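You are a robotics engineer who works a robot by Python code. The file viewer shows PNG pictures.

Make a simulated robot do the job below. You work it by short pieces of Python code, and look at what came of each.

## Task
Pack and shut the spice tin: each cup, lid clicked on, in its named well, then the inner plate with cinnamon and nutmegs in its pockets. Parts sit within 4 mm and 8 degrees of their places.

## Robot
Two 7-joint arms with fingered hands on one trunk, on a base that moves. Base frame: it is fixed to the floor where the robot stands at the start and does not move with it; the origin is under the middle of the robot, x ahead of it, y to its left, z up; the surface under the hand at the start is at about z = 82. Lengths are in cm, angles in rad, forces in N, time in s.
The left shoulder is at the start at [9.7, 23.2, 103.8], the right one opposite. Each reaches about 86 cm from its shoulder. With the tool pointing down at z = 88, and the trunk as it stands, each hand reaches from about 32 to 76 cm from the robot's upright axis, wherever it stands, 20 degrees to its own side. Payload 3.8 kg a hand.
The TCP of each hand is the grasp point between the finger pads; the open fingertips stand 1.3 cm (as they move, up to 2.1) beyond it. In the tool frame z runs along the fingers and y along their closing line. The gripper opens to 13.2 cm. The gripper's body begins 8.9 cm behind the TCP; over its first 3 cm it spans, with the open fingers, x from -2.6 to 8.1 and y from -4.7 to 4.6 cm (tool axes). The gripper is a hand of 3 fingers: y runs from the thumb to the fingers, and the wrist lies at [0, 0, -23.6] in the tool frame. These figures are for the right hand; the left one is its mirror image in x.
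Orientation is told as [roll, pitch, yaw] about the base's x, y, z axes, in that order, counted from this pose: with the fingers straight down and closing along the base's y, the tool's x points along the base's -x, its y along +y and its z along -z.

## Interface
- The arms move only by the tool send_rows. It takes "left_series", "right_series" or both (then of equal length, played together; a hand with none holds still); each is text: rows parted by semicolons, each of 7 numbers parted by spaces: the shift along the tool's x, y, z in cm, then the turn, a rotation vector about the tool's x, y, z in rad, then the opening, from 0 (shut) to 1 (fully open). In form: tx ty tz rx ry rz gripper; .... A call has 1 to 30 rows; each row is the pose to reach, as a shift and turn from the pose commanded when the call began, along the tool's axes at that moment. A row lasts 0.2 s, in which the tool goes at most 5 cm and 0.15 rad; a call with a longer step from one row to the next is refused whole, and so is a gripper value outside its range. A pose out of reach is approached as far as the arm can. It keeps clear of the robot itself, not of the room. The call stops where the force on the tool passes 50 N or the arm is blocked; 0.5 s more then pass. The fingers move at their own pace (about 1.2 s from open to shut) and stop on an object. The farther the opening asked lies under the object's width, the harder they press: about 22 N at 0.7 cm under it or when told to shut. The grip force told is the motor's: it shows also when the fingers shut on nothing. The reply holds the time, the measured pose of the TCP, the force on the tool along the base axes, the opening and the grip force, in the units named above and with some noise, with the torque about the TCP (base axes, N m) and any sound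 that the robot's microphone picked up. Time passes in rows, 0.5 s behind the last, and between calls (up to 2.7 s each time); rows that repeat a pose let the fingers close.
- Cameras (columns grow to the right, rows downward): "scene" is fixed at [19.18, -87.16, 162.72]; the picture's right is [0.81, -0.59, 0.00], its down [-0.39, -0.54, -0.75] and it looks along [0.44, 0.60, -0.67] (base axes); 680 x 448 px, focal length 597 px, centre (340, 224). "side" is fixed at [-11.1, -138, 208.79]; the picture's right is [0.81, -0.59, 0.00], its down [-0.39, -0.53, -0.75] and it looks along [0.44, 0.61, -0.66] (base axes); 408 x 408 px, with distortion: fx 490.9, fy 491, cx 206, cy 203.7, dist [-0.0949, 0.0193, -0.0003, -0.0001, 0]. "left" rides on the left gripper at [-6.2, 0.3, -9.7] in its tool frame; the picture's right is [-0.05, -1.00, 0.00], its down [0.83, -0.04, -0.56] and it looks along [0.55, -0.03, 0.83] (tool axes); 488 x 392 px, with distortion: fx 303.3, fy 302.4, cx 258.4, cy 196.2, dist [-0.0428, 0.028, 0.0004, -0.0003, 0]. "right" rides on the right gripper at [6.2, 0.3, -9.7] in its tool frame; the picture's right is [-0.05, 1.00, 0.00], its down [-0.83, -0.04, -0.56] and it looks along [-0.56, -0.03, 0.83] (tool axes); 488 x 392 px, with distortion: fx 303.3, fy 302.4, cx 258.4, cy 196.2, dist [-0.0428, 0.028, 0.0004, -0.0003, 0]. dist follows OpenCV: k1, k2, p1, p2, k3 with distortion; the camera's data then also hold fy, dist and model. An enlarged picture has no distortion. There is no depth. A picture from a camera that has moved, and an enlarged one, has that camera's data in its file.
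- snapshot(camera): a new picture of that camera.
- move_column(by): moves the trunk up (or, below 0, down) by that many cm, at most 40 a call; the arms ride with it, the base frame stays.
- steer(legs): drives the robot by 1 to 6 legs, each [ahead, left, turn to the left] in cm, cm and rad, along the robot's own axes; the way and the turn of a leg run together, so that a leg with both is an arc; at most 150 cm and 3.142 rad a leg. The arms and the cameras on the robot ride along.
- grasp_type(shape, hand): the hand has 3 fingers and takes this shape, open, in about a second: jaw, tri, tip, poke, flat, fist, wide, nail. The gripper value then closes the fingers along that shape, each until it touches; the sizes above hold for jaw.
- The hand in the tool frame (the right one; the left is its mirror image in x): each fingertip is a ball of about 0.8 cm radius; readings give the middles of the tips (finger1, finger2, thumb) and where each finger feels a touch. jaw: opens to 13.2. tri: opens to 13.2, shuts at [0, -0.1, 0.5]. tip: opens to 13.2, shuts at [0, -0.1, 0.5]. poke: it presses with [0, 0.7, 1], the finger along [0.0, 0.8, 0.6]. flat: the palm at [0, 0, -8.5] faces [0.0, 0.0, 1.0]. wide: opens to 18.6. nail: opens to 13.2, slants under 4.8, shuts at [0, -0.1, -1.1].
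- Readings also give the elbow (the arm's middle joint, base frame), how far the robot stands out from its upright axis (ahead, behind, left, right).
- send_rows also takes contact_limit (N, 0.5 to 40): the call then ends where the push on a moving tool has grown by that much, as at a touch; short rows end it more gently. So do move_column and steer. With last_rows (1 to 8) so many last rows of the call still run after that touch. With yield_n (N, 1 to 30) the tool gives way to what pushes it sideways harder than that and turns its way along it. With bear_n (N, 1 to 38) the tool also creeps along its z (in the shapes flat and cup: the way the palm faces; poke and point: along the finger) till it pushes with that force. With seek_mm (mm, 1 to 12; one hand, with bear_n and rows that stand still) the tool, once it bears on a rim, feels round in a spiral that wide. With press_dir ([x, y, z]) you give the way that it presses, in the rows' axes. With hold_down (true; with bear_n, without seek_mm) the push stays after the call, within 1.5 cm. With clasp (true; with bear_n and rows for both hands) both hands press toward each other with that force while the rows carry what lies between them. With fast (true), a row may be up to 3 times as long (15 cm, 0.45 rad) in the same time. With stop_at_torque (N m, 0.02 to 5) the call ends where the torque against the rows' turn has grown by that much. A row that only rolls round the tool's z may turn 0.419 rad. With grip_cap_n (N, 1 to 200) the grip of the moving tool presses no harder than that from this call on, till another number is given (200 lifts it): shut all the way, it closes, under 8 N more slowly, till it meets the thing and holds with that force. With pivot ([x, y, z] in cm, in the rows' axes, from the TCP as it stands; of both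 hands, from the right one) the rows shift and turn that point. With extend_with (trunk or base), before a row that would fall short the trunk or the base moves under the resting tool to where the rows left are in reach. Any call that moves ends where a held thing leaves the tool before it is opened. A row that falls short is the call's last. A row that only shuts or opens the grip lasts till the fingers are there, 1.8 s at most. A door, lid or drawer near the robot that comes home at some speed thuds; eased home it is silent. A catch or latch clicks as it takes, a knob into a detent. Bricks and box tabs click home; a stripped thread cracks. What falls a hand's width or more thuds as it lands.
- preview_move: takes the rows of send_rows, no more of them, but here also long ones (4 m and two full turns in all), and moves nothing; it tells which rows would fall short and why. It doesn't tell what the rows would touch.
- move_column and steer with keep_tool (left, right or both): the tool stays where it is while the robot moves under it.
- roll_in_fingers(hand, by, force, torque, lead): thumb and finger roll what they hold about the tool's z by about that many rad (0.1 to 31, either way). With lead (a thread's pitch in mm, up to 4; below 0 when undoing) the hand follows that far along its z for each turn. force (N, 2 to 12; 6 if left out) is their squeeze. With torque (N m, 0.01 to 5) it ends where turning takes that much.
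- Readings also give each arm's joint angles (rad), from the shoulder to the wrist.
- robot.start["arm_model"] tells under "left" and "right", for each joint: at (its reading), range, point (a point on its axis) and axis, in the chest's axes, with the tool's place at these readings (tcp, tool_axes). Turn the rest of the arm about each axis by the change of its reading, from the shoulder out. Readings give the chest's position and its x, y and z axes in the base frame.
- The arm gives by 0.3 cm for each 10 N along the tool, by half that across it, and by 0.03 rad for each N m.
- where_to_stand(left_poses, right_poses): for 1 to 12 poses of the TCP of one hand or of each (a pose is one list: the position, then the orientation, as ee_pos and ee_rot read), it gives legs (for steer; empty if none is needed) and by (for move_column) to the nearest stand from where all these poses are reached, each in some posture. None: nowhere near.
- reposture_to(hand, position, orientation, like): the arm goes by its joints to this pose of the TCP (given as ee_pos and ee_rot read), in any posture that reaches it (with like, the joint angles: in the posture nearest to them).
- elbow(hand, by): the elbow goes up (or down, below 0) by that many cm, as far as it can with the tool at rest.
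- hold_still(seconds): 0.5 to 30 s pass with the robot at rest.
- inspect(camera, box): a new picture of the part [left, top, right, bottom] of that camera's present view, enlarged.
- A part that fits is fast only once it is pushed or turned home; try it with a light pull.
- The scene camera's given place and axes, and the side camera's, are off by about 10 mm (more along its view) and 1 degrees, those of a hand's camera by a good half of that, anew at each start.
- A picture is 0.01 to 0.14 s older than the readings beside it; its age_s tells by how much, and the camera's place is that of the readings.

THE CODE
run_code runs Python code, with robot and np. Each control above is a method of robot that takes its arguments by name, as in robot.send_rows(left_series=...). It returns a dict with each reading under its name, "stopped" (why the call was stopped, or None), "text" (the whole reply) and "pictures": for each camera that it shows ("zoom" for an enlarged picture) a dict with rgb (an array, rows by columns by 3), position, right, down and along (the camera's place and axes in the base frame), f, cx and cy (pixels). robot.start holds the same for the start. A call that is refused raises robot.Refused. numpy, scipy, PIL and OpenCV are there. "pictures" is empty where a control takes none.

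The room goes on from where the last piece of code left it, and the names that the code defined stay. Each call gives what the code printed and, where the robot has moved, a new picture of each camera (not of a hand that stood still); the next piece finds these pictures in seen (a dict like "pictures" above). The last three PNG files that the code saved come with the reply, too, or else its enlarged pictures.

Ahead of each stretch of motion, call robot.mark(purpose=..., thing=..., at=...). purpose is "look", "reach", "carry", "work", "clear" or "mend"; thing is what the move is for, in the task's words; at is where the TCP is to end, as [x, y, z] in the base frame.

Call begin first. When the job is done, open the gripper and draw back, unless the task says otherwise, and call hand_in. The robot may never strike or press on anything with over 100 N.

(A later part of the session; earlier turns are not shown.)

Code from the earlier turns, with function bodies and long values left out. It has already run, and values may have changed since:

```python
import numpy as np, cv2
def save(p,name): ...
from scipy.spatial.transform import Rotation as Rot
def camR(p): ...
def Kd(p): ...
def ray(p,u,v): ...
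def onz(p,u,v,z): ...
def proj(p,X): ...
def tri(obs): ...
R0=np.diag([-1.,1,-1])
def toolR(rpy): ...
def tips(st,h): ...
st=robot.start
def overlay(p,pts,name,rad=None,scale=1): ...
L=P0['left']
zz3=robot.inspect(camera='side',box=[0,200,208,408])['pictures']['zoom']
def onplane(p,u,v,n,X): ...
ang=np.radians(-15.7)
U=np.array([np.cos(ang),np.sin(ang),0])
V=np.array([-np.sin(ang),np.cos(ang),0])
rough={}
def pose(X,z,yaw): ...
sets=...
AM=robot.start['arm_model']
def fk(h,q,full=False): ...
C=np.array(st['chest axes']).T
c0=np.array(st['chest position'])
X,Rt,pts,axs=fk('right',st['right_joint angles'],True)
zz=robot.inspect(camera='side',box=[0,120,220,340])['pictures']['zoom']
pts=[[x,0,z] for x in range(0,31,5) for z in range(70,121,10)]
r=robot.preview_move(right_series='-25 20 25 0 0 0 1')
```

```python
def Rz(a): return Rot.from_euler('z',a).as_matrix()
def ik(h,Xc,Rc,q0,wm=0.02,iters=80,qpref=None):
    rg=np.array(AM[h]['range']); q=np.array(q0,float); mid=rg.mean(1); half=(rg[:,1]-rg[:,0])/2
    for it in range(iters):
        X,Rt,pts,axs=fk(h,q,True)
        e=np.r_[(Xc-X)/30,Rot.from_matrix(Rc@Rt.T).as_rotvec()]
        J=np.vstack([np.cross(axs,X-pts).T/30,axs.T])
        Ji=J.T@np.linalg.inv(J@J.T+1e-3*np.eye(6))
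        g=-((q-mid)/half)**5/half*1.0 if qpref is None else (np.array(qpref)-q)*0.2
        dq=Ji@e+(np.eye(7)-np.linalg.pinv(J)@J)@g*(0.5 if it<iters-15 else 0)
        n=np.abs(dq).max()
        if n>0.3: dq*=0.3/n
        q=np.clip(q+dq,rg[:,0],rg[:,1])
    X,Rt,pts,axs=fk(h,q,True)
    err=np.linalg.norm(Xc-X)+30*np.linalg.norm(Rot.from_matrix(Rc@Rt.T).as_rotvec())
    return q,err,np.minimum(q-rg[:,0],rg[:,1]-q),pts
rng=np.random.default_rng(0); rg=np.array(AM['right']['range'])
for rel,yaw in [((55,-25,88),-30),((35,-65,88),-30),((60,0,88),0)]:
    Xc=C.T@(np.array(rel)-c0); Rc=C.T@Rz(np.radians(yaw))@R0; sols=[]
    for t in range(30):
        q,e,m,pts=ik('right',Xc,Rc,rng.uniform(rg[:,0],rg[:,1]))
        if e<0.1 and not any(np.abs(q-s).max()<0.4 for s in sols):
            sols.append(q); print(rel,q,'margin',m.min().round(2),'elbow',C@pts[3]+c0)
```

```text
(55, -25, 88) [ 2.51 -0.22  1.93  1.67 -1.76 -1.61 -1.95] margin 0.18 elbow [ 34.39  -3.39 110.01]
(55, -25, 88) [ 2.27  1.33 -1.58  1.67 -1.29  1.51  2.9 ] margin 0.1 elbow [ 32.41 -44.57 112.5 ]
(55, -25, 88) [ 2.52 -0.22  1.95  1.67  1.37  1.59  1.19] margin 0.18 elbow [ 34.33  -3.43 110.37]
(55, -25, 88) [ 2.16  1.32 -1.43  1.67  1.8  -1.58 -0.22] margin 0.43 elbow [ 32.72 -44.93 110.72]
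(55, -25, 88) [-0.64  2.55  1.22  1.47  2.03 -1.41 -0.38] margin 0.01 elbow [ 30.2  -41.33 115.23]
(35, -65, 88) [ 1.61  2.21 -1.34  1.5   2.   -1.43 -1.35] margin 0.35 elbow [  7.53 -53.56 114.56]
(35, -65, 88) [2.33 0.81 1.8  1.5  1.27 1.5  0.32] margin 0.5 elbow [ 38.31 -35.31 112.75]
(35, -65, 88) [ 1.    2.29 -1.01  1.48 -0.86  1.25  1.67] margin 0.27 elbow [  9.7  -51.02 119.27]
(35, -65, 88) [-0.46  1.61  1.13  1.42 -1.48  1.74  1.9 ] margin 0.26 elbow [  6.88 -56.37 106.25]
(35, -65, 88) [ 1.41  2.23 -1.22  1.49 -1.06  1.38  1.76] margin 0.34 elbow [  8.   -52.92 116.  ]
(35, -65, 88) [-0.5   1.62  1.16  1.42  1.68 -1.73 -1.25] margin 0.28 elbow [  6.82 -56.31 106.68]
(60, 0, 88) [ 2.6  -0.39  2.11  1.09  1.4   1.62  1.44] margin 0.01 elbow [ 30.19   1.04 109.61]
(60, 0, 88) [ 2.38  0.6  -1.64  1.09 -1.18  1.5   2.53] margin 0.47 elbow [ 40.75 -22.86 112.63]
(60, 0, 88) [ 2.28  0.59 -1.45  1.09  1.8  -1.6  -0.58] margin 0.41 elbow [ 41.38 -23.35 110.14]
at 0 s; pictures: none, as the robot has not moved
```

```python
rough['w_fennel']=2*rough['w_salt']-rough['w_cor']; rough['w_turm']=2*rough['w_salt']-rough['w_garam']
rough['st1']=(rough['st1a']+rough['st1b'])/2; rough['st2']=(rough['st2a']+rough['st2b'])/2
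QG=np.array([2.2,1.0,-1.45,1.3,1.8,-1.58,-0.4])
def standxy(u0,v0,h): p=u0*U+v0*V; return np.array([p[0],p[1],ang+np.radians(h)])
def check(stand,X,yaw,q0=QG,h='right'):
    Rb=Rz(stand[2]); rel=Rb.T@(np.array(X)-np.r_[stand[:2],0])
    q,e,m,pts=ik(h,C.T@(rel-c0),C.T@Rb.T@Rz(np.radians(yaw))@R0,q0)
    return q,e,m,Rb@(C@pts[3]+c0)+np.r_[stand[:2],0],rel
def rep(stand,lst):
    for k,z,yaw in lst:
        X=rough[k].copy()+np.array([0,-1.2,0]);X[2]=z
        q,e,m,el,rel=check(stand,X,yaw); print(f'{k:10s} z{z} yaw{yaw:5d} err {e:.2f} q',q,'m',m.min().round(2),'elb',el.round(0),'rel',rel[:2].round(0))
SR=standxy(14.5,-3,45); print(SR)
rep(SR,[('lidG',85,0),('lidG',100,0),('lidF',85,0),('lidE',85,0),('lidD',85,0),('mustard',88,0),('chilli',88,0),('turmeric',88,0),('turmeric',94,0),('coriander',88,0),('coriander',94,0),
 ('w_chilli',98,-54),('w_chilli',88,-54),('w_turm',98,-114),('w_cor',98,6),('w_must',98,-54),('st2',83.5,-90),('st1',83.5,-100),('outer',86,0),('nut1',84,-30),('nut2',84,-30)])
print('left wall',onz(L,70,30,0)@V,onz(L,70,240,0)@V)
```

```text
[13.15 -6.81  0.51]
lidG       z85 yaw    0 err 0.00 q [ 1.74  2.35 -1.25  2.47  1.9  -1.31 -0.51] m 0.05 elb [ 41. -51. 115.] rel [ 29. -40.]
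lidG       z100 yaw    0 err 0.00 q [ 1.78  2.33 -0.77  2.21  2.25 -1.76 -0.54] m 0.23 elb [ 41. -51. 116.] rel [ 29. -40.]
lidF       z85 yaw    0 err 0.00 q [ 1.93  1.68 -1.23  2.3   1.8  -1.5   0.02] m 0.21 elb [ 59. -41. 110.] rel [ 40. -27.]
lidE       z85 yaw    0 err 0.00 q [ 2.13  1.33 -1.4   2.1   1.78 -1.49  0.18] m 0.42 elb [ 64. -30. 110.] rel [ 45. -18.]
lidD       z85 yaw    0 err 0.00 q [ 2.09  1.32 -1.44  1.57  1.77 -1.53 -0.34] m 0.48 elb [ 64. -30. 109.] rel [ 57. -28.]
mustard    z88 yaw    0 err 0.00 q [ 2.22  1.28 -1.32  2.31  1.88 -1.52  0.46] m 0.2 elb [ 64. -29. 112.] rel [ 38. -14.]
chilli     z88 yaw    0 err 0.00 q [ 2.07  1.57 -1.38  1.74  1.8  -1.59 -0.42] m 0.42 elb [ 61. -38. 110.] rel [ 52. -35.]
turmeric   z88 yaw    0 err 0.00 q [ 2.1   1.26 -1.46  0.91  1.76 -1.64 -0.94] m 0.37 elb [ 64. -28. 109.] rel [ 64. -43.]
turmeric   z94 yaw    0 err 0.00 q [ 2.24  1.23 -1.52  0.8   1.78 -1.74 -0.99] m 0.26 elb [ 64. -27. 112.] rel [ 64. -43.]
coriander  z88 yaw    0 err 0.00 q [ 2.2   0.94 -1.48  1.    1.79 -1.62 -0.52] m 0.39 elb [ 64. -18. 110.] rel [ 66. -22.]
coriander  z94 yaw    0 err 0.00 q [ 2.31  0.92 -1.51  0.9   1.83 -1.71 -0.57] m 0.3 elb [ 64. -17. 113.] rel [ 66. -22.]
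w_chilli   z98 yaw  -54 err 0.00 q [ 1.5   2.26 -1.26  0.91  2.06 -1.71 -0.98] m 0.29 elb [ 45. -50. 116.] rel [ 24. -77.]
w_chilli   z88 yaw  -54 err 0.00 q [ 1.68  2.27 -1.64  1.11  2.11 -1.44 -0.93] m 0.29 elb [ 44. -51. 114.] rel [ 24. -77.]
w_turm     z98 yaw -114 err 0.00 q [ 1.64  2.49 -1.4   1.2   2.06 -1.67  0.1 ] m 0.08 elb [ 37. -51. 117.] rel [ 17. -74.]
w_cor      z98 yaw    6 err 0.00 q [ 1.46  2.24 -1.12  1.07  2.03 -1.71 -1.82] m 0.3 elb [ 46. -49. 116.] rel [ 29. -73.]
w_must     z98 yaw  -54 err 0.59 q [ 1.83  2.57 -1.28  1.68  1.99 -1.74 -0.5 ] m 0.0 elb [ 34. -52. 115.] rel [ 22. -63.]
st2        z83.5 yaw  -90 err 0.00 q [ 1.74  1.68 -1.31  1.    1.81 -1.53  0.26] m 0.48 elb [ 59. -42. 108.] rel [ 51. -63.]
st1        z83.5 yaw -100 err 0.00 q [ 2.03  1.46 -1.4   1.9   1.75 -1.49  1.58] m 0.52 elb [ 63. -35. 109.] rel [ 50. -27.]
outer      z86 yaw    0 err 0.00 q [ 2.24  0.82 -1.46  1.47  1.79 -1.53  0.07] m 0.48 elb [ 64. -14. 110.] rel [56. -5.]
nut1       z84 yaw  -30 err 15.82 q [ 2.01  2.57 -1.44  2.51  1.88 -1.4   0.05] m 0.0 elb [ 34. -54. 112.] rel [ 20. -35.]
nut2       z84 yaw  -30 err 18.79 q [ 1.74  2.38 -1.11  2.51  1.94 -1.26  0.32] m 0.0 elb [ 40. -51. 116.] rel [ 24. -31.]
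left wall 71.57284399755002 72.35135950323338
at 0 s; pictures: none, as the robot has not moved
```

```python
from scipy.interpolate import PchipInterpolator, CubicSpline
from scipy.spatial.transform import Slerp
import pickle
ST=dict(robot.start)
CMD={h:(np.array(ST[h+'_ee_pos'],float),toolR(np.round(ST[h+'_ee_rot'],2))) for h in('left','right')}
GR={'left':1.0,'right':1.0}
def yawR(y,tilt=0.): return Rz(np.radians(y))@Rot.from_euler('y',np.radians(tilt)).as_matrix()@R0
def mkrows(h,poses,base=None):
    X0,Rc=CMD[h] if base is None else base; out=[]
    for X,Rr,g in poses:
        t=Rc.T@(np.array(X)-X0); rv=Rot.from_matrix(Rc.T@Rr).as_rotvec()
        out.append(' '.join(f'{a:.4f}' for a in (*t,*rv,g)))
    return '; '.join(out)
def path(h,way,Rend=None,g=None,vmax=4.2,wmax=0.13,rspan=(0,1),gspan=(0,1),n=None,base=None,minrows=2,ease=0.5):
    X0,Rc=CMD[h] if base is None else base
    W=np.vstack([X0]+[np.array(w,float) for w in way]); Rend=Rc if Rend is None else Rend
    g0=GR[h]; g=g0 if g is None else g
    d=np.r_[0,np.cumsum(np.maximum(np.linalg.norm(np.diff(W,axis=0),axis=1),1e-4))]
    f=PchipInterpolator(d/d[-1],W) if len(W)>2 else (lambda s: W[0]+np.outer(s,W[1]-W[0]))
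    rv=Rot.from_matrix(Rend@Rc.T).as_rotvec()
    for N in ([n] if n else range(minrows,61)):
        t=np.arange(N+1)/N; s=(1-ease)*t+ease*(t*t*(3-2*t)); P=f(s)
        a=np.clip((s-rspan[0])/(rspan[1]-rspan[0]),0,1); b=np.clip((s-gspan[0])/(gspan[1]-gspan[0]),0,1)
        if np.linalg.norm(np.diff(P,axis=0),axis=1).max()<=vmax and np.diff(a).max()*np.linalg.norm(rv)<=wmax: break
    return [(P[i],Rot.from_rotvec(rv*a[i]).as_matrix()@Rc,g0+(g-g0)*b[i]) for i in range(1,N+1)]
def prev(h,poses):
    r=robot.preview_move(**{h+'_series':mkrows(h,poses)}); print(len(poses),'rows:',r['text'].split('\n')[0]); return r
pl=path('left',[(33,22,99),(27,31,76),(22,32,52)],g=0.3,vmax=4.8)
prev('left',pl)
q=np.array(ST['left_joint angles'])
for X,Rr,g in pl[::3]+pl[-1:]:
    q,e,m,pts=ik('left',C.T@(X-c0),C.T@Rr,q,iters=30); print(X,round(e,2),q,C@pts[3]+c0)
r=robot.snapshot(camera='right'); print(r['text']); print(r.keys()); print(r['pictures']['right']['position'],r['pictures']['right']['along'])
```

```text
22 rows: left hand would fall short: row 12, 13, 14, 15, 16, 17, 18, 19, 20, 21, 22 (row 12: joint 4 at its end (1 is at the shoulder); short by 1.8 cm and 0.0 rad; another posture of the arm reaches the last pose; with extend_with the robot looks for a place from which the rows are in reach)
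[ 42.97   1.66 107.39] 0.0 [ 2.65  0.85 -1.32  1.57 -0.98  1.81 -0.18] [ 35.56  29.27 122.23]
[ 39.07  10.09 105.71] 0.0 [ 2.6   1.14 -1.26  1.89 -0.93  1.81 -0.13] [ 32.92  38.04 120.67]
[ 34.67  19.01 101.4 ] 0.0 [ 2.45  1.47 -1.15  2.21 -0.9   1.79 -0.17] [ 27.57  46.83 116.66]
[30.98 25.6  93.92] 0.0 [ 2.11  1.8  -0.99  2.48 -0.98  1.68 -0.32] [ 19.34  52.73 112.7 ]
[28.08 30.25 81.01] 11.86 [ 1.54  2.1  -1.02  2.51 -1.38  1.24 -0.53] [ 11.01  53.71 114.02]
[25.47 31.47 69.2 ] 12.66 [ 1.06  1.94 -1.13  2.51 -2.    1.02 -0.31] [ 14.99  54.59 109.8 ]
[23.38 31.9  59.17] 0.0 [ 0.73  1.64 -1.12  2.51 -2.4   1.04 -0.22] [16.13 55.44 99.8 ]
[22. 32. 52.] 0.0 [ 0.54  1.44 -1.04  2.32 -2.55  1.03 -0.28] [13.76 54.91 93.02]
[22. 32. 52.] 0.0 [ 0.45  1.41 -0.93  2.32 -2.54  1.06 -0.33] [12.35 54.93 92.25]
taken
dict_keys(['stopped', 'text', 'taken', 'pictures'])
[ 29.23 -39.46 124.99] [ 0.56 -0.03 -0.83]
at 0 s; pictures: scene, side
```

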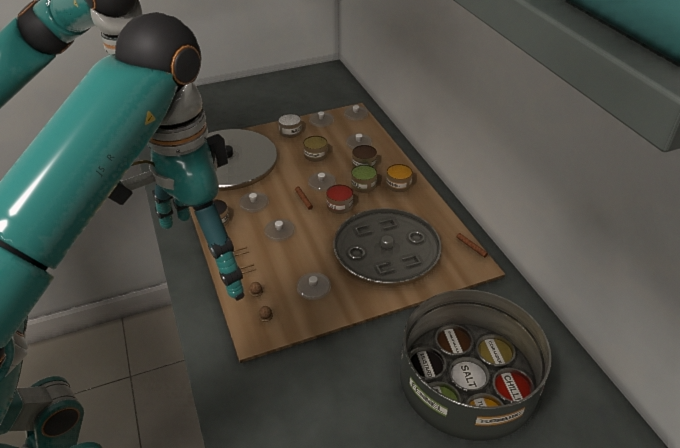

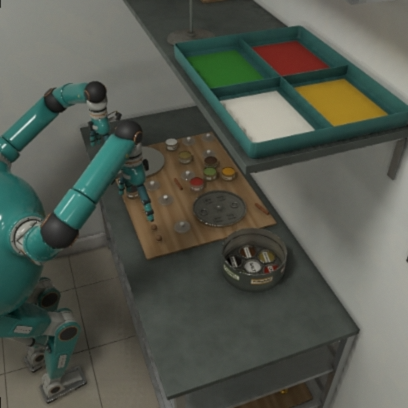

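```python
import time
def idx(p):
    q=dict(p); q['cx']=p['cx']-.5; q['cy']=p['cy']-.5; return q
SIZE={'right':(488,392),'left':(488,392),'scene':(680,448),'side':(408,408)}
def grab(cam,n=4,box=None):
    W,H=SIZE[cam]; box=box or [0,0,W,H]; w,h=W/n,H/n
    nx=int(np.ceil((box[2]-box[0])/w-1e-6)); ny=int(np.ceil((box[3]-box[1])/h-1e-6)); out=None
    for j in range(ny):
        for i in range(nx):
            l=min(box[0]+i*w,W-w); t=min(box[1]+j*h,H-h)
            z=robot.inspect(camera=cam,box=[l,t,l+w,t+h])['pictures']['zoom']
            if out is None:
                out={k:v for k,v in z.items() if k!='rgb'}; out['rgb']=np.zeros((ny*H,nx*W,3),np.uint8); out['tiles']=[]
            s=out['f']/z['f']; M=np.array([[s,0,out['cx']-s*z['cx']+.5*(s-1)],[0,s,out['cy']-s*z['cy']+.5*(s-1)]])
            out['tiles'].append((z['f'],z['cx'],z['cy'],*z['position']))
            im=cv2.warpAffine(z['rgb'],M,(nx*W,ny*H),flags=cv2.INTER_LINEAR,borderMode=cv2.BORDER_REPLICATE)
            m=cv2.warpAffine(np.ones(z['rgb'].shape[:2],np.uint8),M,(nx*W,ny*H),flags=cv2.INTER_NEAREST)>0
            out['rgb'][m]=im[m]
    out['cam']=cam
    return idx(out)
t=time.time(); VW={}; VW['r0']=grab('right',4); print(time.time()-t); print(np.array(VW['r0']['tiles'])[:6]); print({k:v for k,v in VW['r0'].items() if k not in('rgb','tiles')})
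t=time.time(); VW['s0']=grab('scene',4,[170,90,680,426]); print(time.time()-t)
save(VW['r0'],'z1.png'); save(VW['s0'],'z2.png')
def rpy(Rr): return Rot.from_matrix(Rr@R0).as_euler('xyz')
Xh=np.array([47,-38,103.]); Rh=yawR(-62,-20); print(Rh[:,2],rpy(Rh))
q,e,m,pts=ik('right',C.T@(Xh-c0),C.T@Rh,QG); print(q,e,m,pts@C.T+c0)
```

```text
10.033130645751953
[[1181.4  1023.6   779.6    29.23  -39.46  124.99]
 [1174.2   540.2   774.8    29.23  -39.46  124.99]
 [1175.3    60.    775.2    29.23  -39.46  124.99]
 [1177.3  -420.4   777.5    29.23  -39.46  124.99]
 [1182.2  1023.4   391.6    29.23  -39.46  124.99]
 [1194.9   543.7   392.3    29.23  -39.46  124.99]]
{'position': array([ 29.23, -39.46, 124.99]), 'right': array([ 0.05,  1.  , -0.  ]), 'down': array([ 0.83, -0.04,  0.56]), 'along': array([ 0.56, -0.03, -0.83]), 'f': 1181.4, 'cx': 1023.1, 'cy': 779.1, 'age_s': 0.095, 'cam': 'right'}
5.977854013442993
[ 0.16 -0.3  -0.94] [ 0.   -0.35 -1.08]
[ 2.45  1.66 -1.36  1.92  1.69 -1.98  0.25] 4.087797584679754e-14 [0.52 0.91 1.21 0.6  1.17 0.03 2.75] [[  6.72 -17.43 101.49]
 [  9.61 -23.27 103.77]
 [ 12.94 -31.84 106.78]
 [ 23.03 -50.48 115.06]
 [ 30.66 -45.57 119.2 ]
 [ 43.2  -30.87 125.21]
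 [ 44.09 -32.53 120.04]]
at 0 s; pictures: z1.png
```

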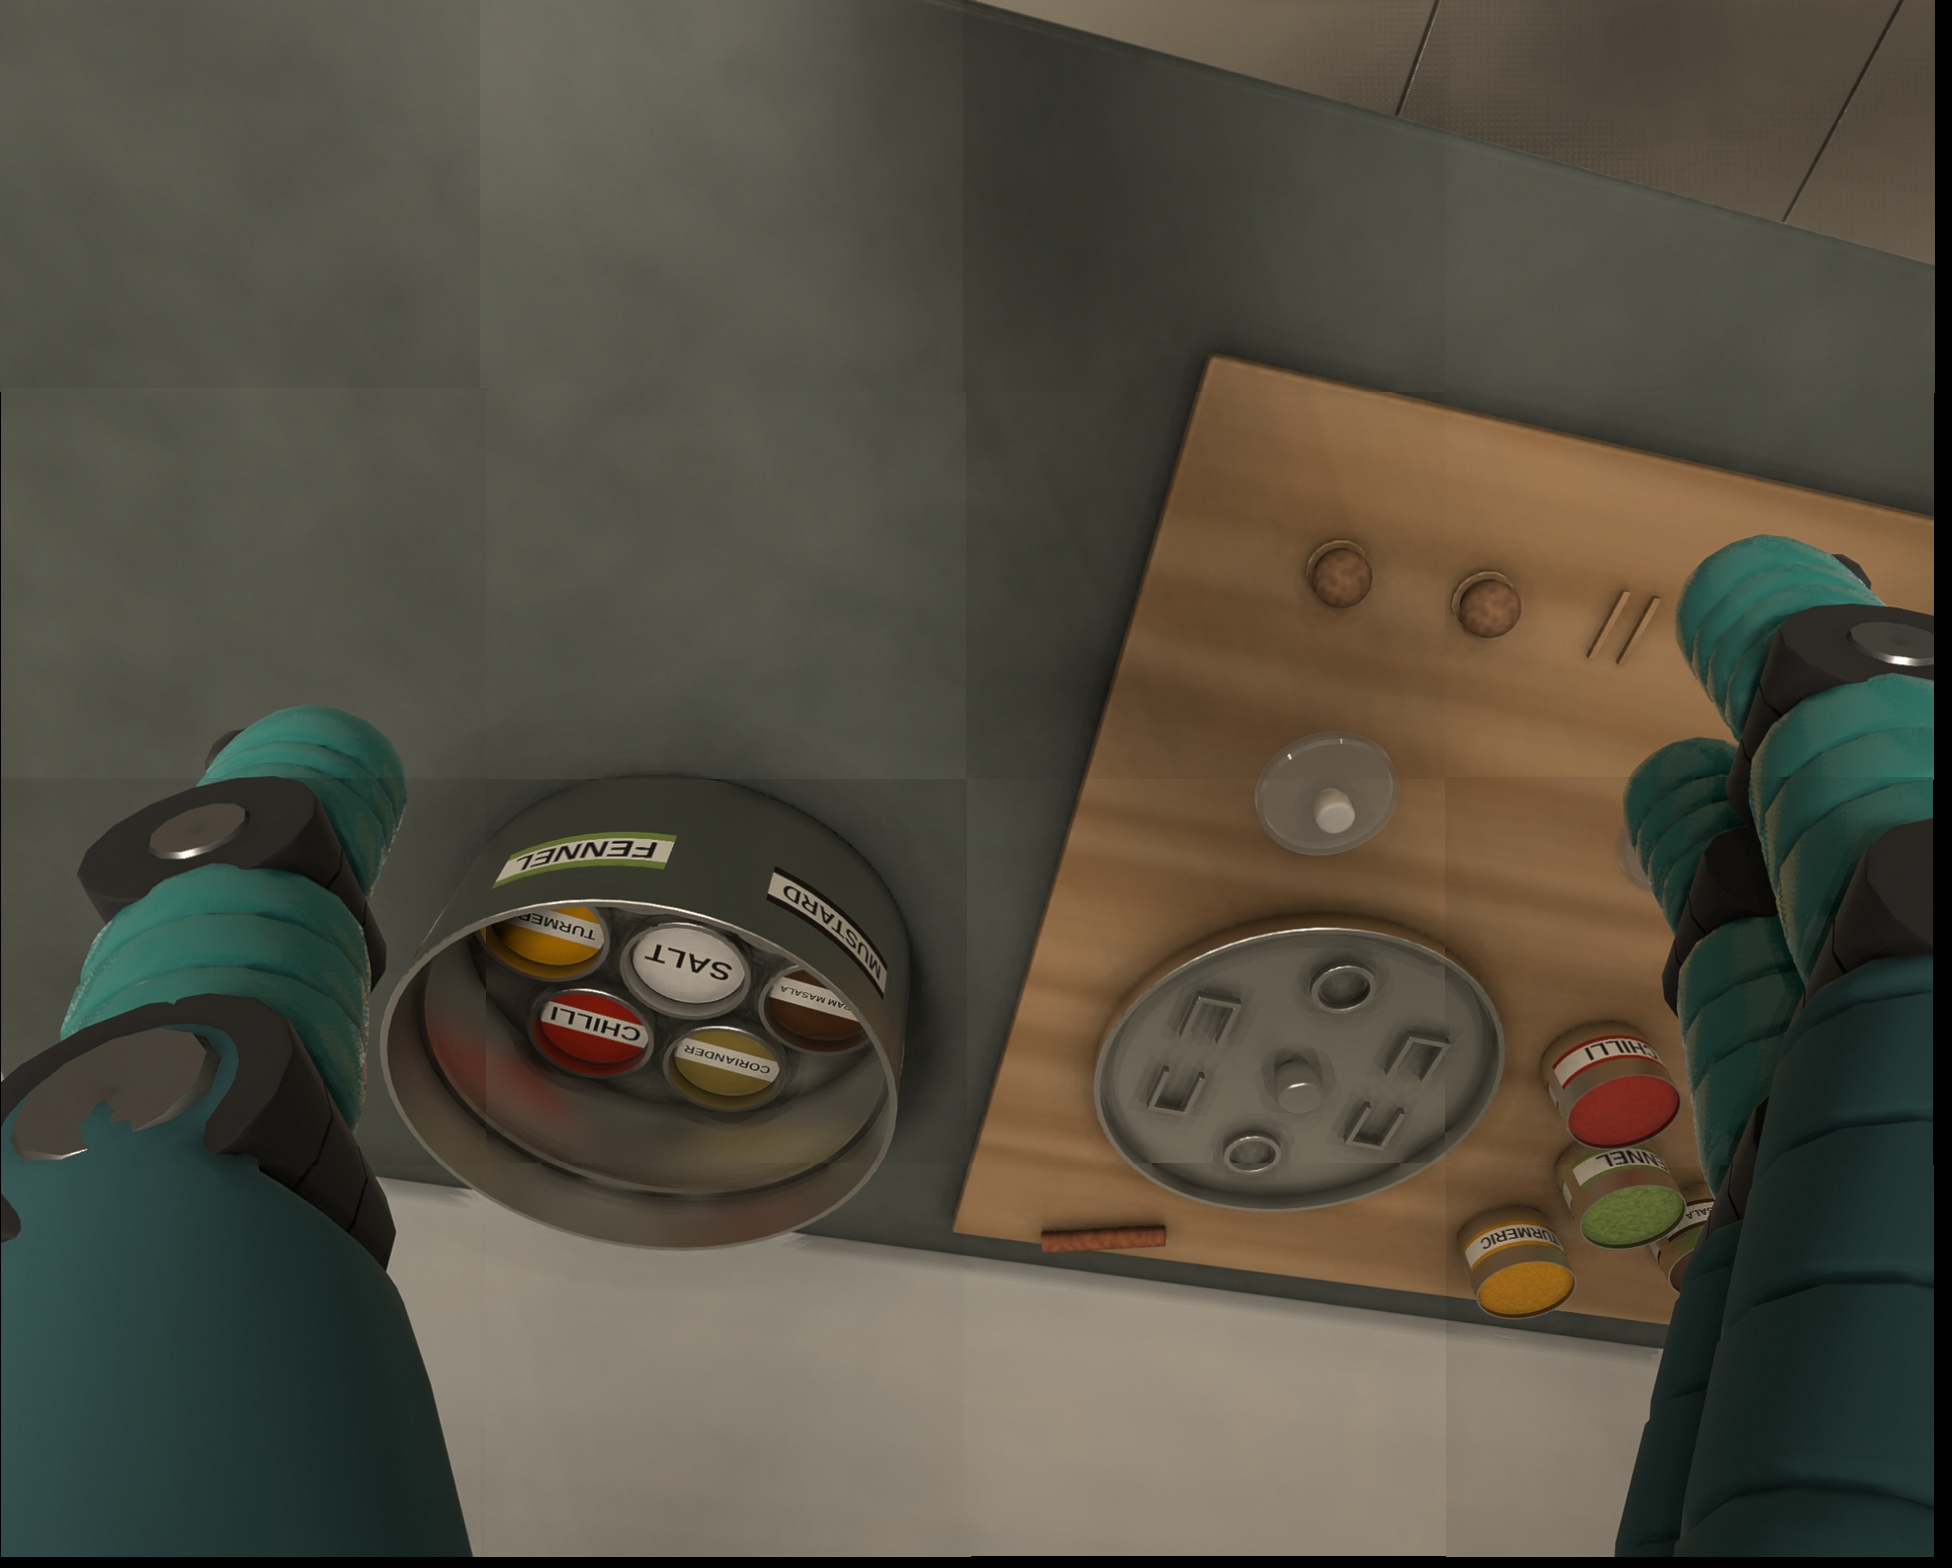

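```python
Xh=np.array([47,-38,103.]); Rh=Rot.from_euler('y',-20,degrees=True).as_matrix()@yawR(-58); print(Rh[:,2],rpy(Rh))
q,e,m,pts=ik('right',C.T@(Xh-c0),C.T@Rh,QG); print(q,e,m)
LOG=[]
def upd(r,show=True):
    global ST
    ST={**ST,**{k:v for k,v in r.items() if k!='pictures'}}; LOG.append({k:v for k,v in r.items() if k!='pictures'})
    if show:
        print('t',r.get('time'),'stopped',r.get('stopped'),'| pos',r.get('right_ee_pos'),'rot',r.get('right_ee_rot'),'F',r.get('right_ft_force'),'T',r.get('right_wrist_torque'),'gap',r.get('right_finger_gap'),'grip',r.get('right_grip_force'))
        print('   q',r.get('right_joint angles'),'tips',r.get('right_fingertips'))
        ex={k:v for k,v in r.items() if k not in robot.start}
        if ex: print('   ',ex)
    return r
robot.mark(purpose='reach',thing='cup lid',at=[47,-38,103])
r=robot.reposture_to(hand='right',position=Xh.tolist(),orientation=rpy(Rh).tolist(),like=q.tolist()); upd(r); print(r['text'])
CMD['right']=(Xh,Rh)
```

```text
[ 0.34  0.   -0.94] [ 0.3  -0.18 -1.04]
[ 1.97  1.88 -0.85  1.96  1.83 -1.69  0.09] 1.509774772357286e-14 [1.   0.68 1.72 0.55 1.03 0.32 2.91]
t 2.8 stopped None | pos [47.06, -38.16, 103.0] rot [0.3, -0.183, -1.039] F [0.2, 0.1, 0.1] T [-0.01, 0.01, 0.03] gap 13.19 grip 0.0
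   q [1.824, 1.881, -0.703, 1.958, 1.831, -1.689, 0.093] tips [[1.15, 7.36, 0.53], [-1.15, 7.42, 0.46], [-0.01, -7.5, 0.38]]
time: 2.8
left_ee_pos: [43.95, -0.5, 107.49]
left_ee_rot: [0.0, 0.002, -0.001]
left_ft_force: [0.7, 0.0, 0.0]
left_wrist_torque: [-0.01, 0.0, -0.01]
left_finger_gap: 13.2
left_grip_force: 0.0
left_shape: jaw
left_fingertips: [[-1.11, 7.39, 0.51], [1.21, 7.4, 0.45], [0.02, -7.57, 0.37]]
left_joint angles: [2.478, 0.712, -1.051, 1.484, -1.154, 1.981, -0.096]
left_elbow: [38.59, 26.06, 117.88]
right_ee_pos: [47.06, -38.16, 103.0]
right_ee_rot: [0.3, -0.183, -1.039]
right_ft_force: [0.2, 0.1, 0.1]
right_wrist_torque: [-0.01, 0.01, 0.03]
right_finger_gap: 13.19
right_grip_force: 0.0
right_shape: jaw
right_fingertips: [[1.15, 7.36, 0.53], [-1.15, 7.42, 0.46], [-0.01, -7.5, 0.38]]
right_joint angles: [1.824, 1.881, -0.703, 1.958, 1.831, -1.689, 0.093]
right_elbow: [16.53, -53.54, 112.39]
trunk travel left (down, up): [-32.5, 15.7]
robot x, y, heading: [0.02, 0.28, -0.0]
stands out: [55.0, 28.3, 32.8, 60.8]
chest position: [5.05, 0.01, 102.64]
chest axes: [[0.8588, 0.0, -0.5123], [0.0, 1.0, 0.0], [0.5123, 0.0, 0.8588]]
at 3 s; pictures: scene, right, side
```

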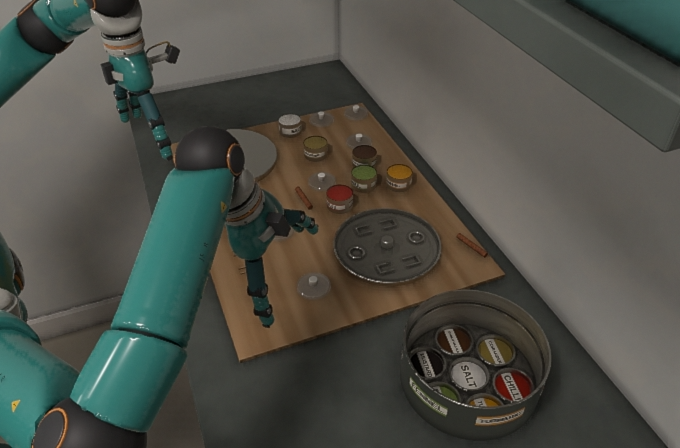

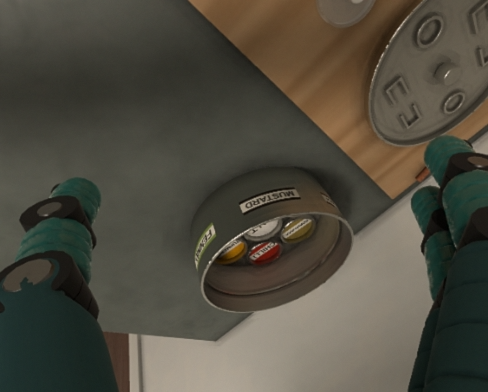

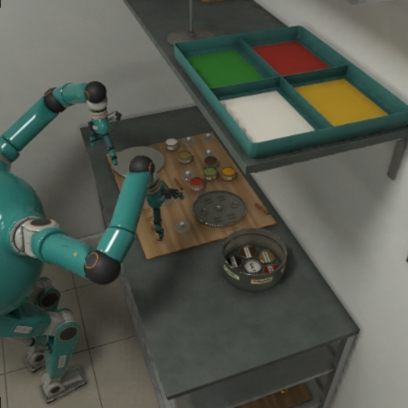

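```python
VW['r1']=grab('right',4); VW['s1']=grab('scene',4,[100,90,340,340])
def leg(to):
    x,y,th=ST['robot x, y, heading']; d=Rz(-th)[:2,:2]@(np.array(to[:2])-[x,y]); t=to[2]-th
    if abs(t)>1e-3:
        A=np.array([[np.sin(t),-(1-np.cos(t))],[1-np.cos(t),np.sin(t)]])/t; d=np.linalg.solve(A,d)
    return [float(d[0]),float(d[1]),float(t)]
def sync(h='right'): CMD[h]=(np.array(ST[h+'_ee_pos'],float),toolR(ST[h+'_ee_rot']))
def endtcp(to,h='right'):
    x,y,th=ST['robot x, y, heading']; return (Rz(to[2]-th)@(np.array(ST[h+'_ee_pos'])-[x,y,0])+[to[0],to[1],0]).round(1).tolist()
SL=standxy(14.8,16,65); print(SL,leg(SL),endtcp(SL))
rep(SL,[('lidB',84.5,0),('lidB',92,0),('lidB',92,-20),('garam',88,0)])
robot.mark(purpose='reach',thing='cup lid',at=endtcp(SL))
r=robot.steer(legs=[leg(SL)]); upd(r); print(r['robot x, y, heading'],r['stands out'],r['chest position'],r['left_elbow'],r['left_ee_pos']); sync(); sync('left')
```

```text
[18.58 11.4   0.86] [22.18142051262533, 2.4397493466154896, 0.8604473212332044] [78.4, 22.0, 103.0]
lidB       z84.5 yaw    0 err 0.00 q [ 1.87  1.54 -1.36  0.9   1.77 -1.57 -0.91] m 0.43 elb [ 74.  -1. 107.] rel [ 55. -59.]
lidB       z92 yaw    0 err 0.00 q [ 2.1   1.52 -1.46  0.79  1.74 -1.73 -0.96] m 0.28 elb [ 74.   0. 110.] rel [ 55. -59.]
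lidB       z92 yaw  -20 err 0.00 q [ 2.1   1.52 -1.46  0.79  1.74 -1.73 -0.61] m 0.28 elb [ 74.   0. 110.] rel [ 55. -59.]
garam      z88 yaw    0 err 0.00 q [ 1.64  2.25 -1.34  1.62  1.99 -1.42 -0.93] m 0.31 elb [ 63. -19. 115.] rel [ 34. -62.]
t 9.5 stopped stopped in leg 1: the robot was blocked (the scanner: something stands in the base's way); the commanded pose is now the measured one | pos [76.93, 11.86, 102.98] rot [0.3, -0.184, -0.306] F [0.1, 0.0, -0.8] T [-0.04, -0.01, -0.02] gap 13.19 grip 0.1
   q [1.824, 1.88, -0.702, 1.958, 1.831, -1.691, 0.093] tips [[1.15, 7.36, 0.53], [-1.15, 7.42, 0.46], [-0.01, -7.5, 0.38]]
    {'stops so far': 1, 'stopped in leg 1': "the robot was blocked (the scanner: something stands in the base's way); the commanded pose is now the measured one"}
[16.62, 8.77, 0.734] [55.0, 28.3, 32.8, 60.8] [20.31, 11.95, 102.59] [27.72, 53.63, 117.97] [49.48, 37.65, 107.44]
at 10 s; pictures: scene, right, left, side, 092_zoom.png, 093_zoom.png, 094_zoom.png
```

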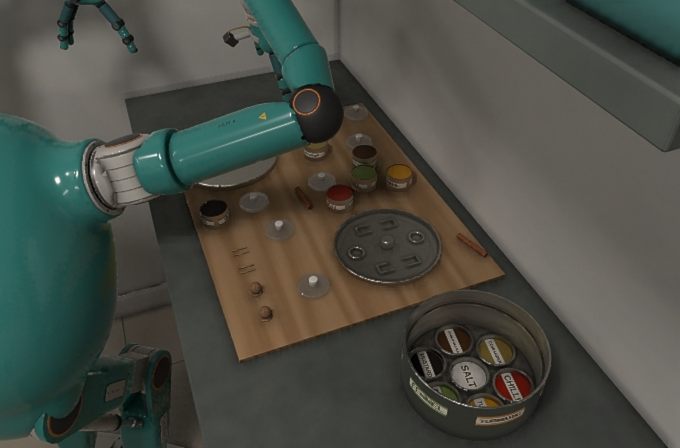

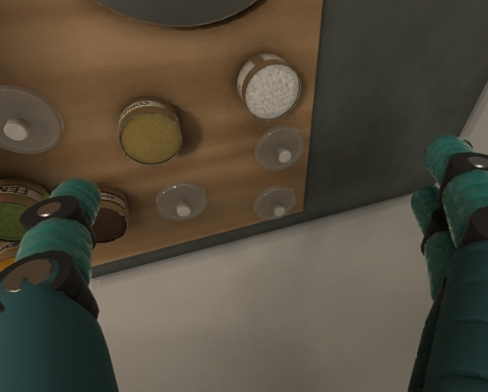

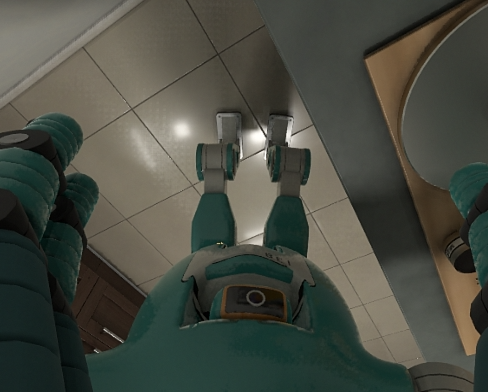

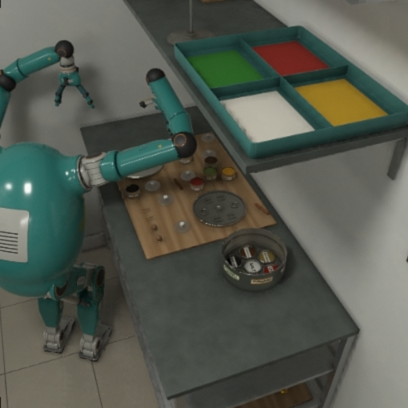

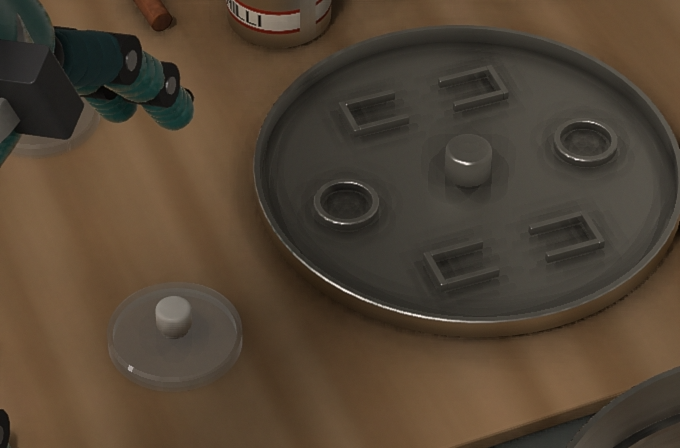

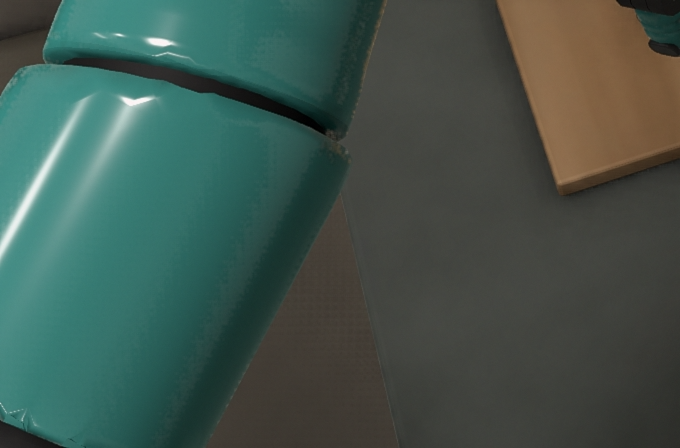

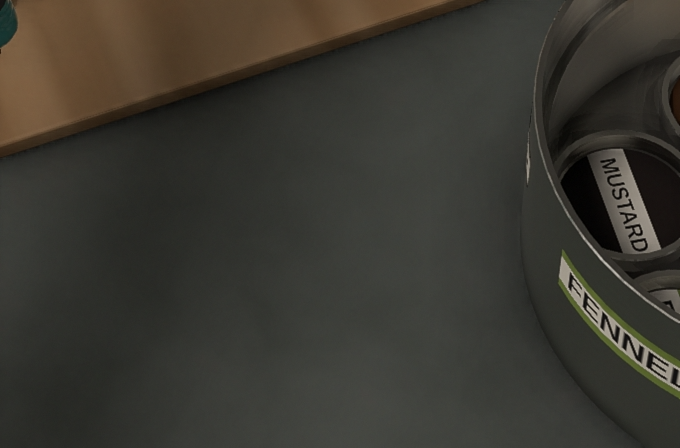

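```python
VW['r2']=grab('right',4); VW['s2']=grab('scene',4,[170,160,510,380])
def show(p,name,box=None,scale=1,flip=False):
    im=p['rgb'] if isinstance(p,dict) else p
    if box is not None: im=im[box[1]:box[3],box[0]:box[2]]
    if scale!=1: im=cv2.resize(im,None,fx=scale,fy=scale,interpolation=cv2.INTER_AREA if scale<1 else cv2.INTER_CUBIC)
    save(np.ascontiguousarray(im),name)
show(VW['r1'],'a1.png',[700,0,1952,1400])
show(VW['r2'],'a2.png',[0,0,1400,1150])
```

```text
at 10 s; pictures: a1.png, a2.png
```

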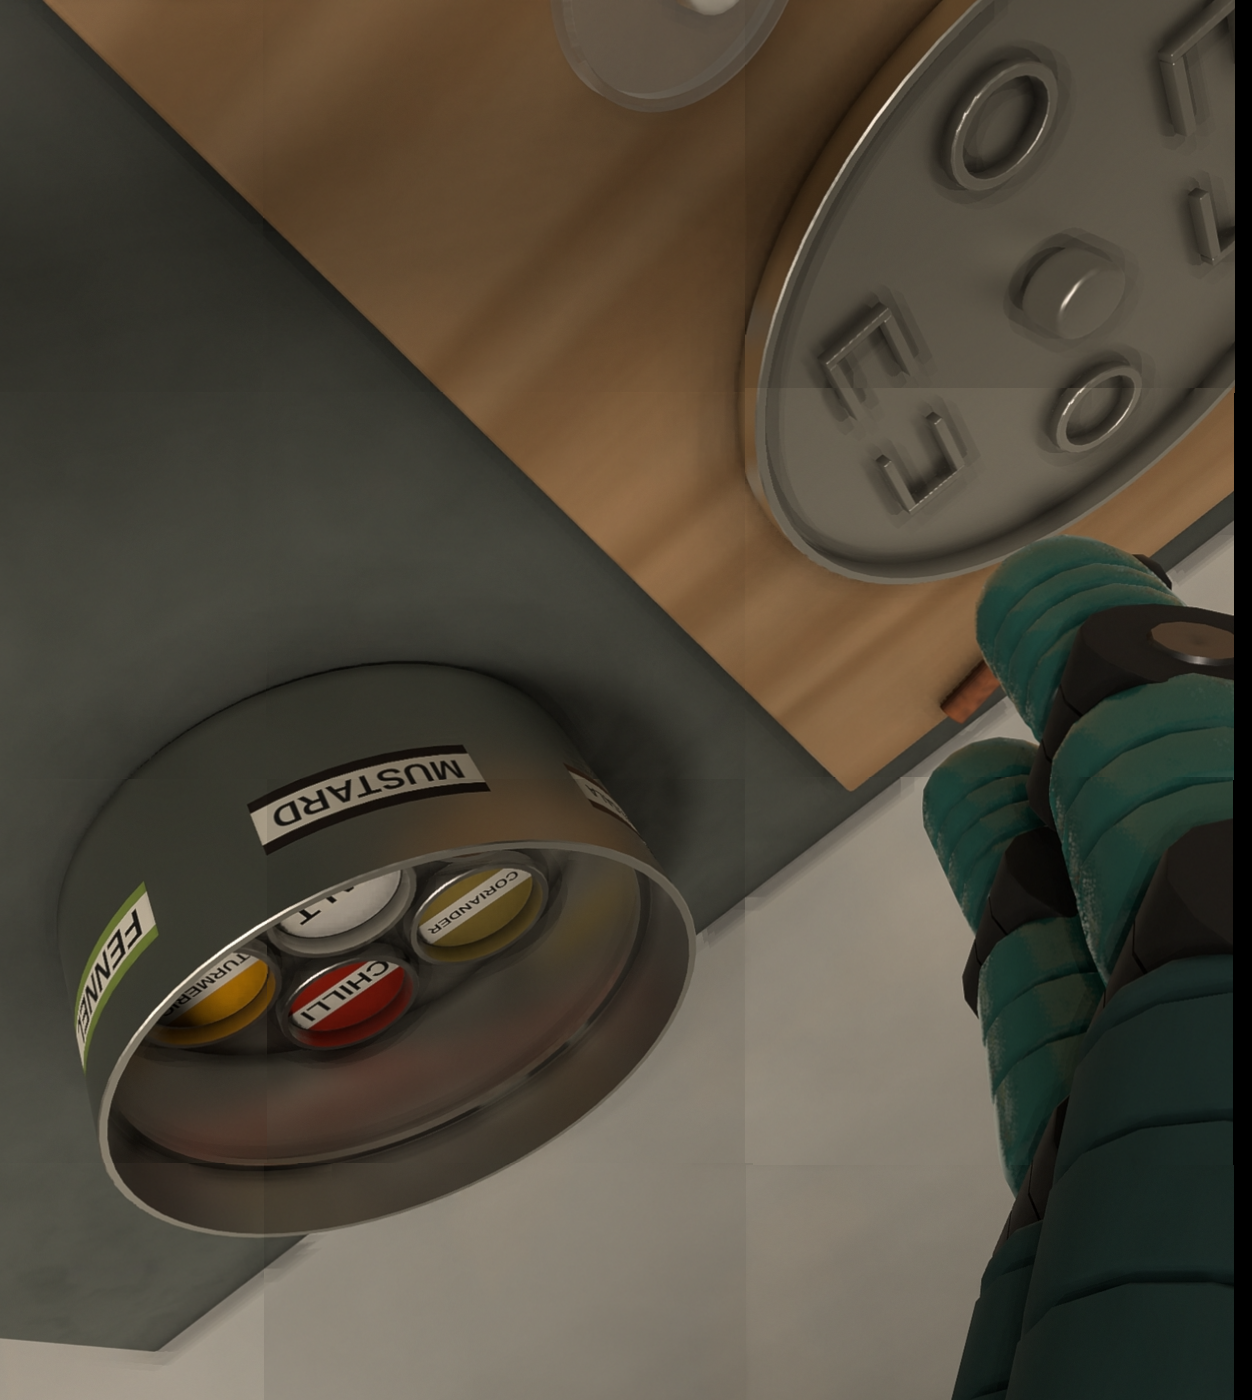

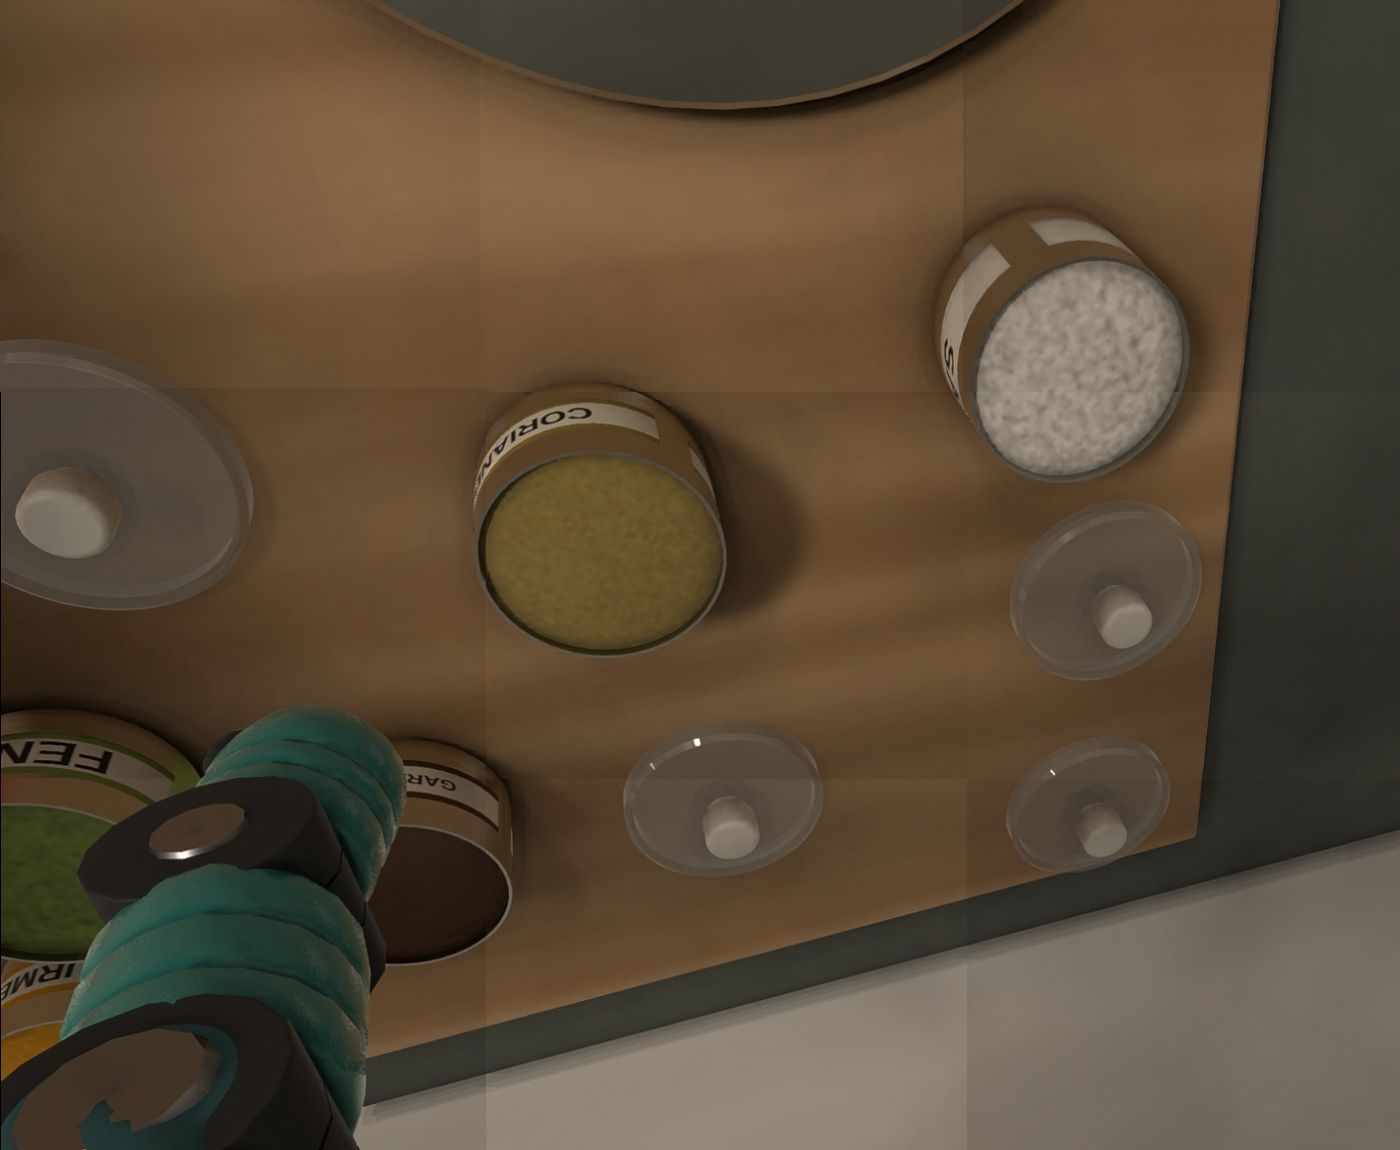

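```python
show(VW['s0'],'a3.png',[0,0,1600,1344])
```

```text
at 10 s; pictures: a3.png
```

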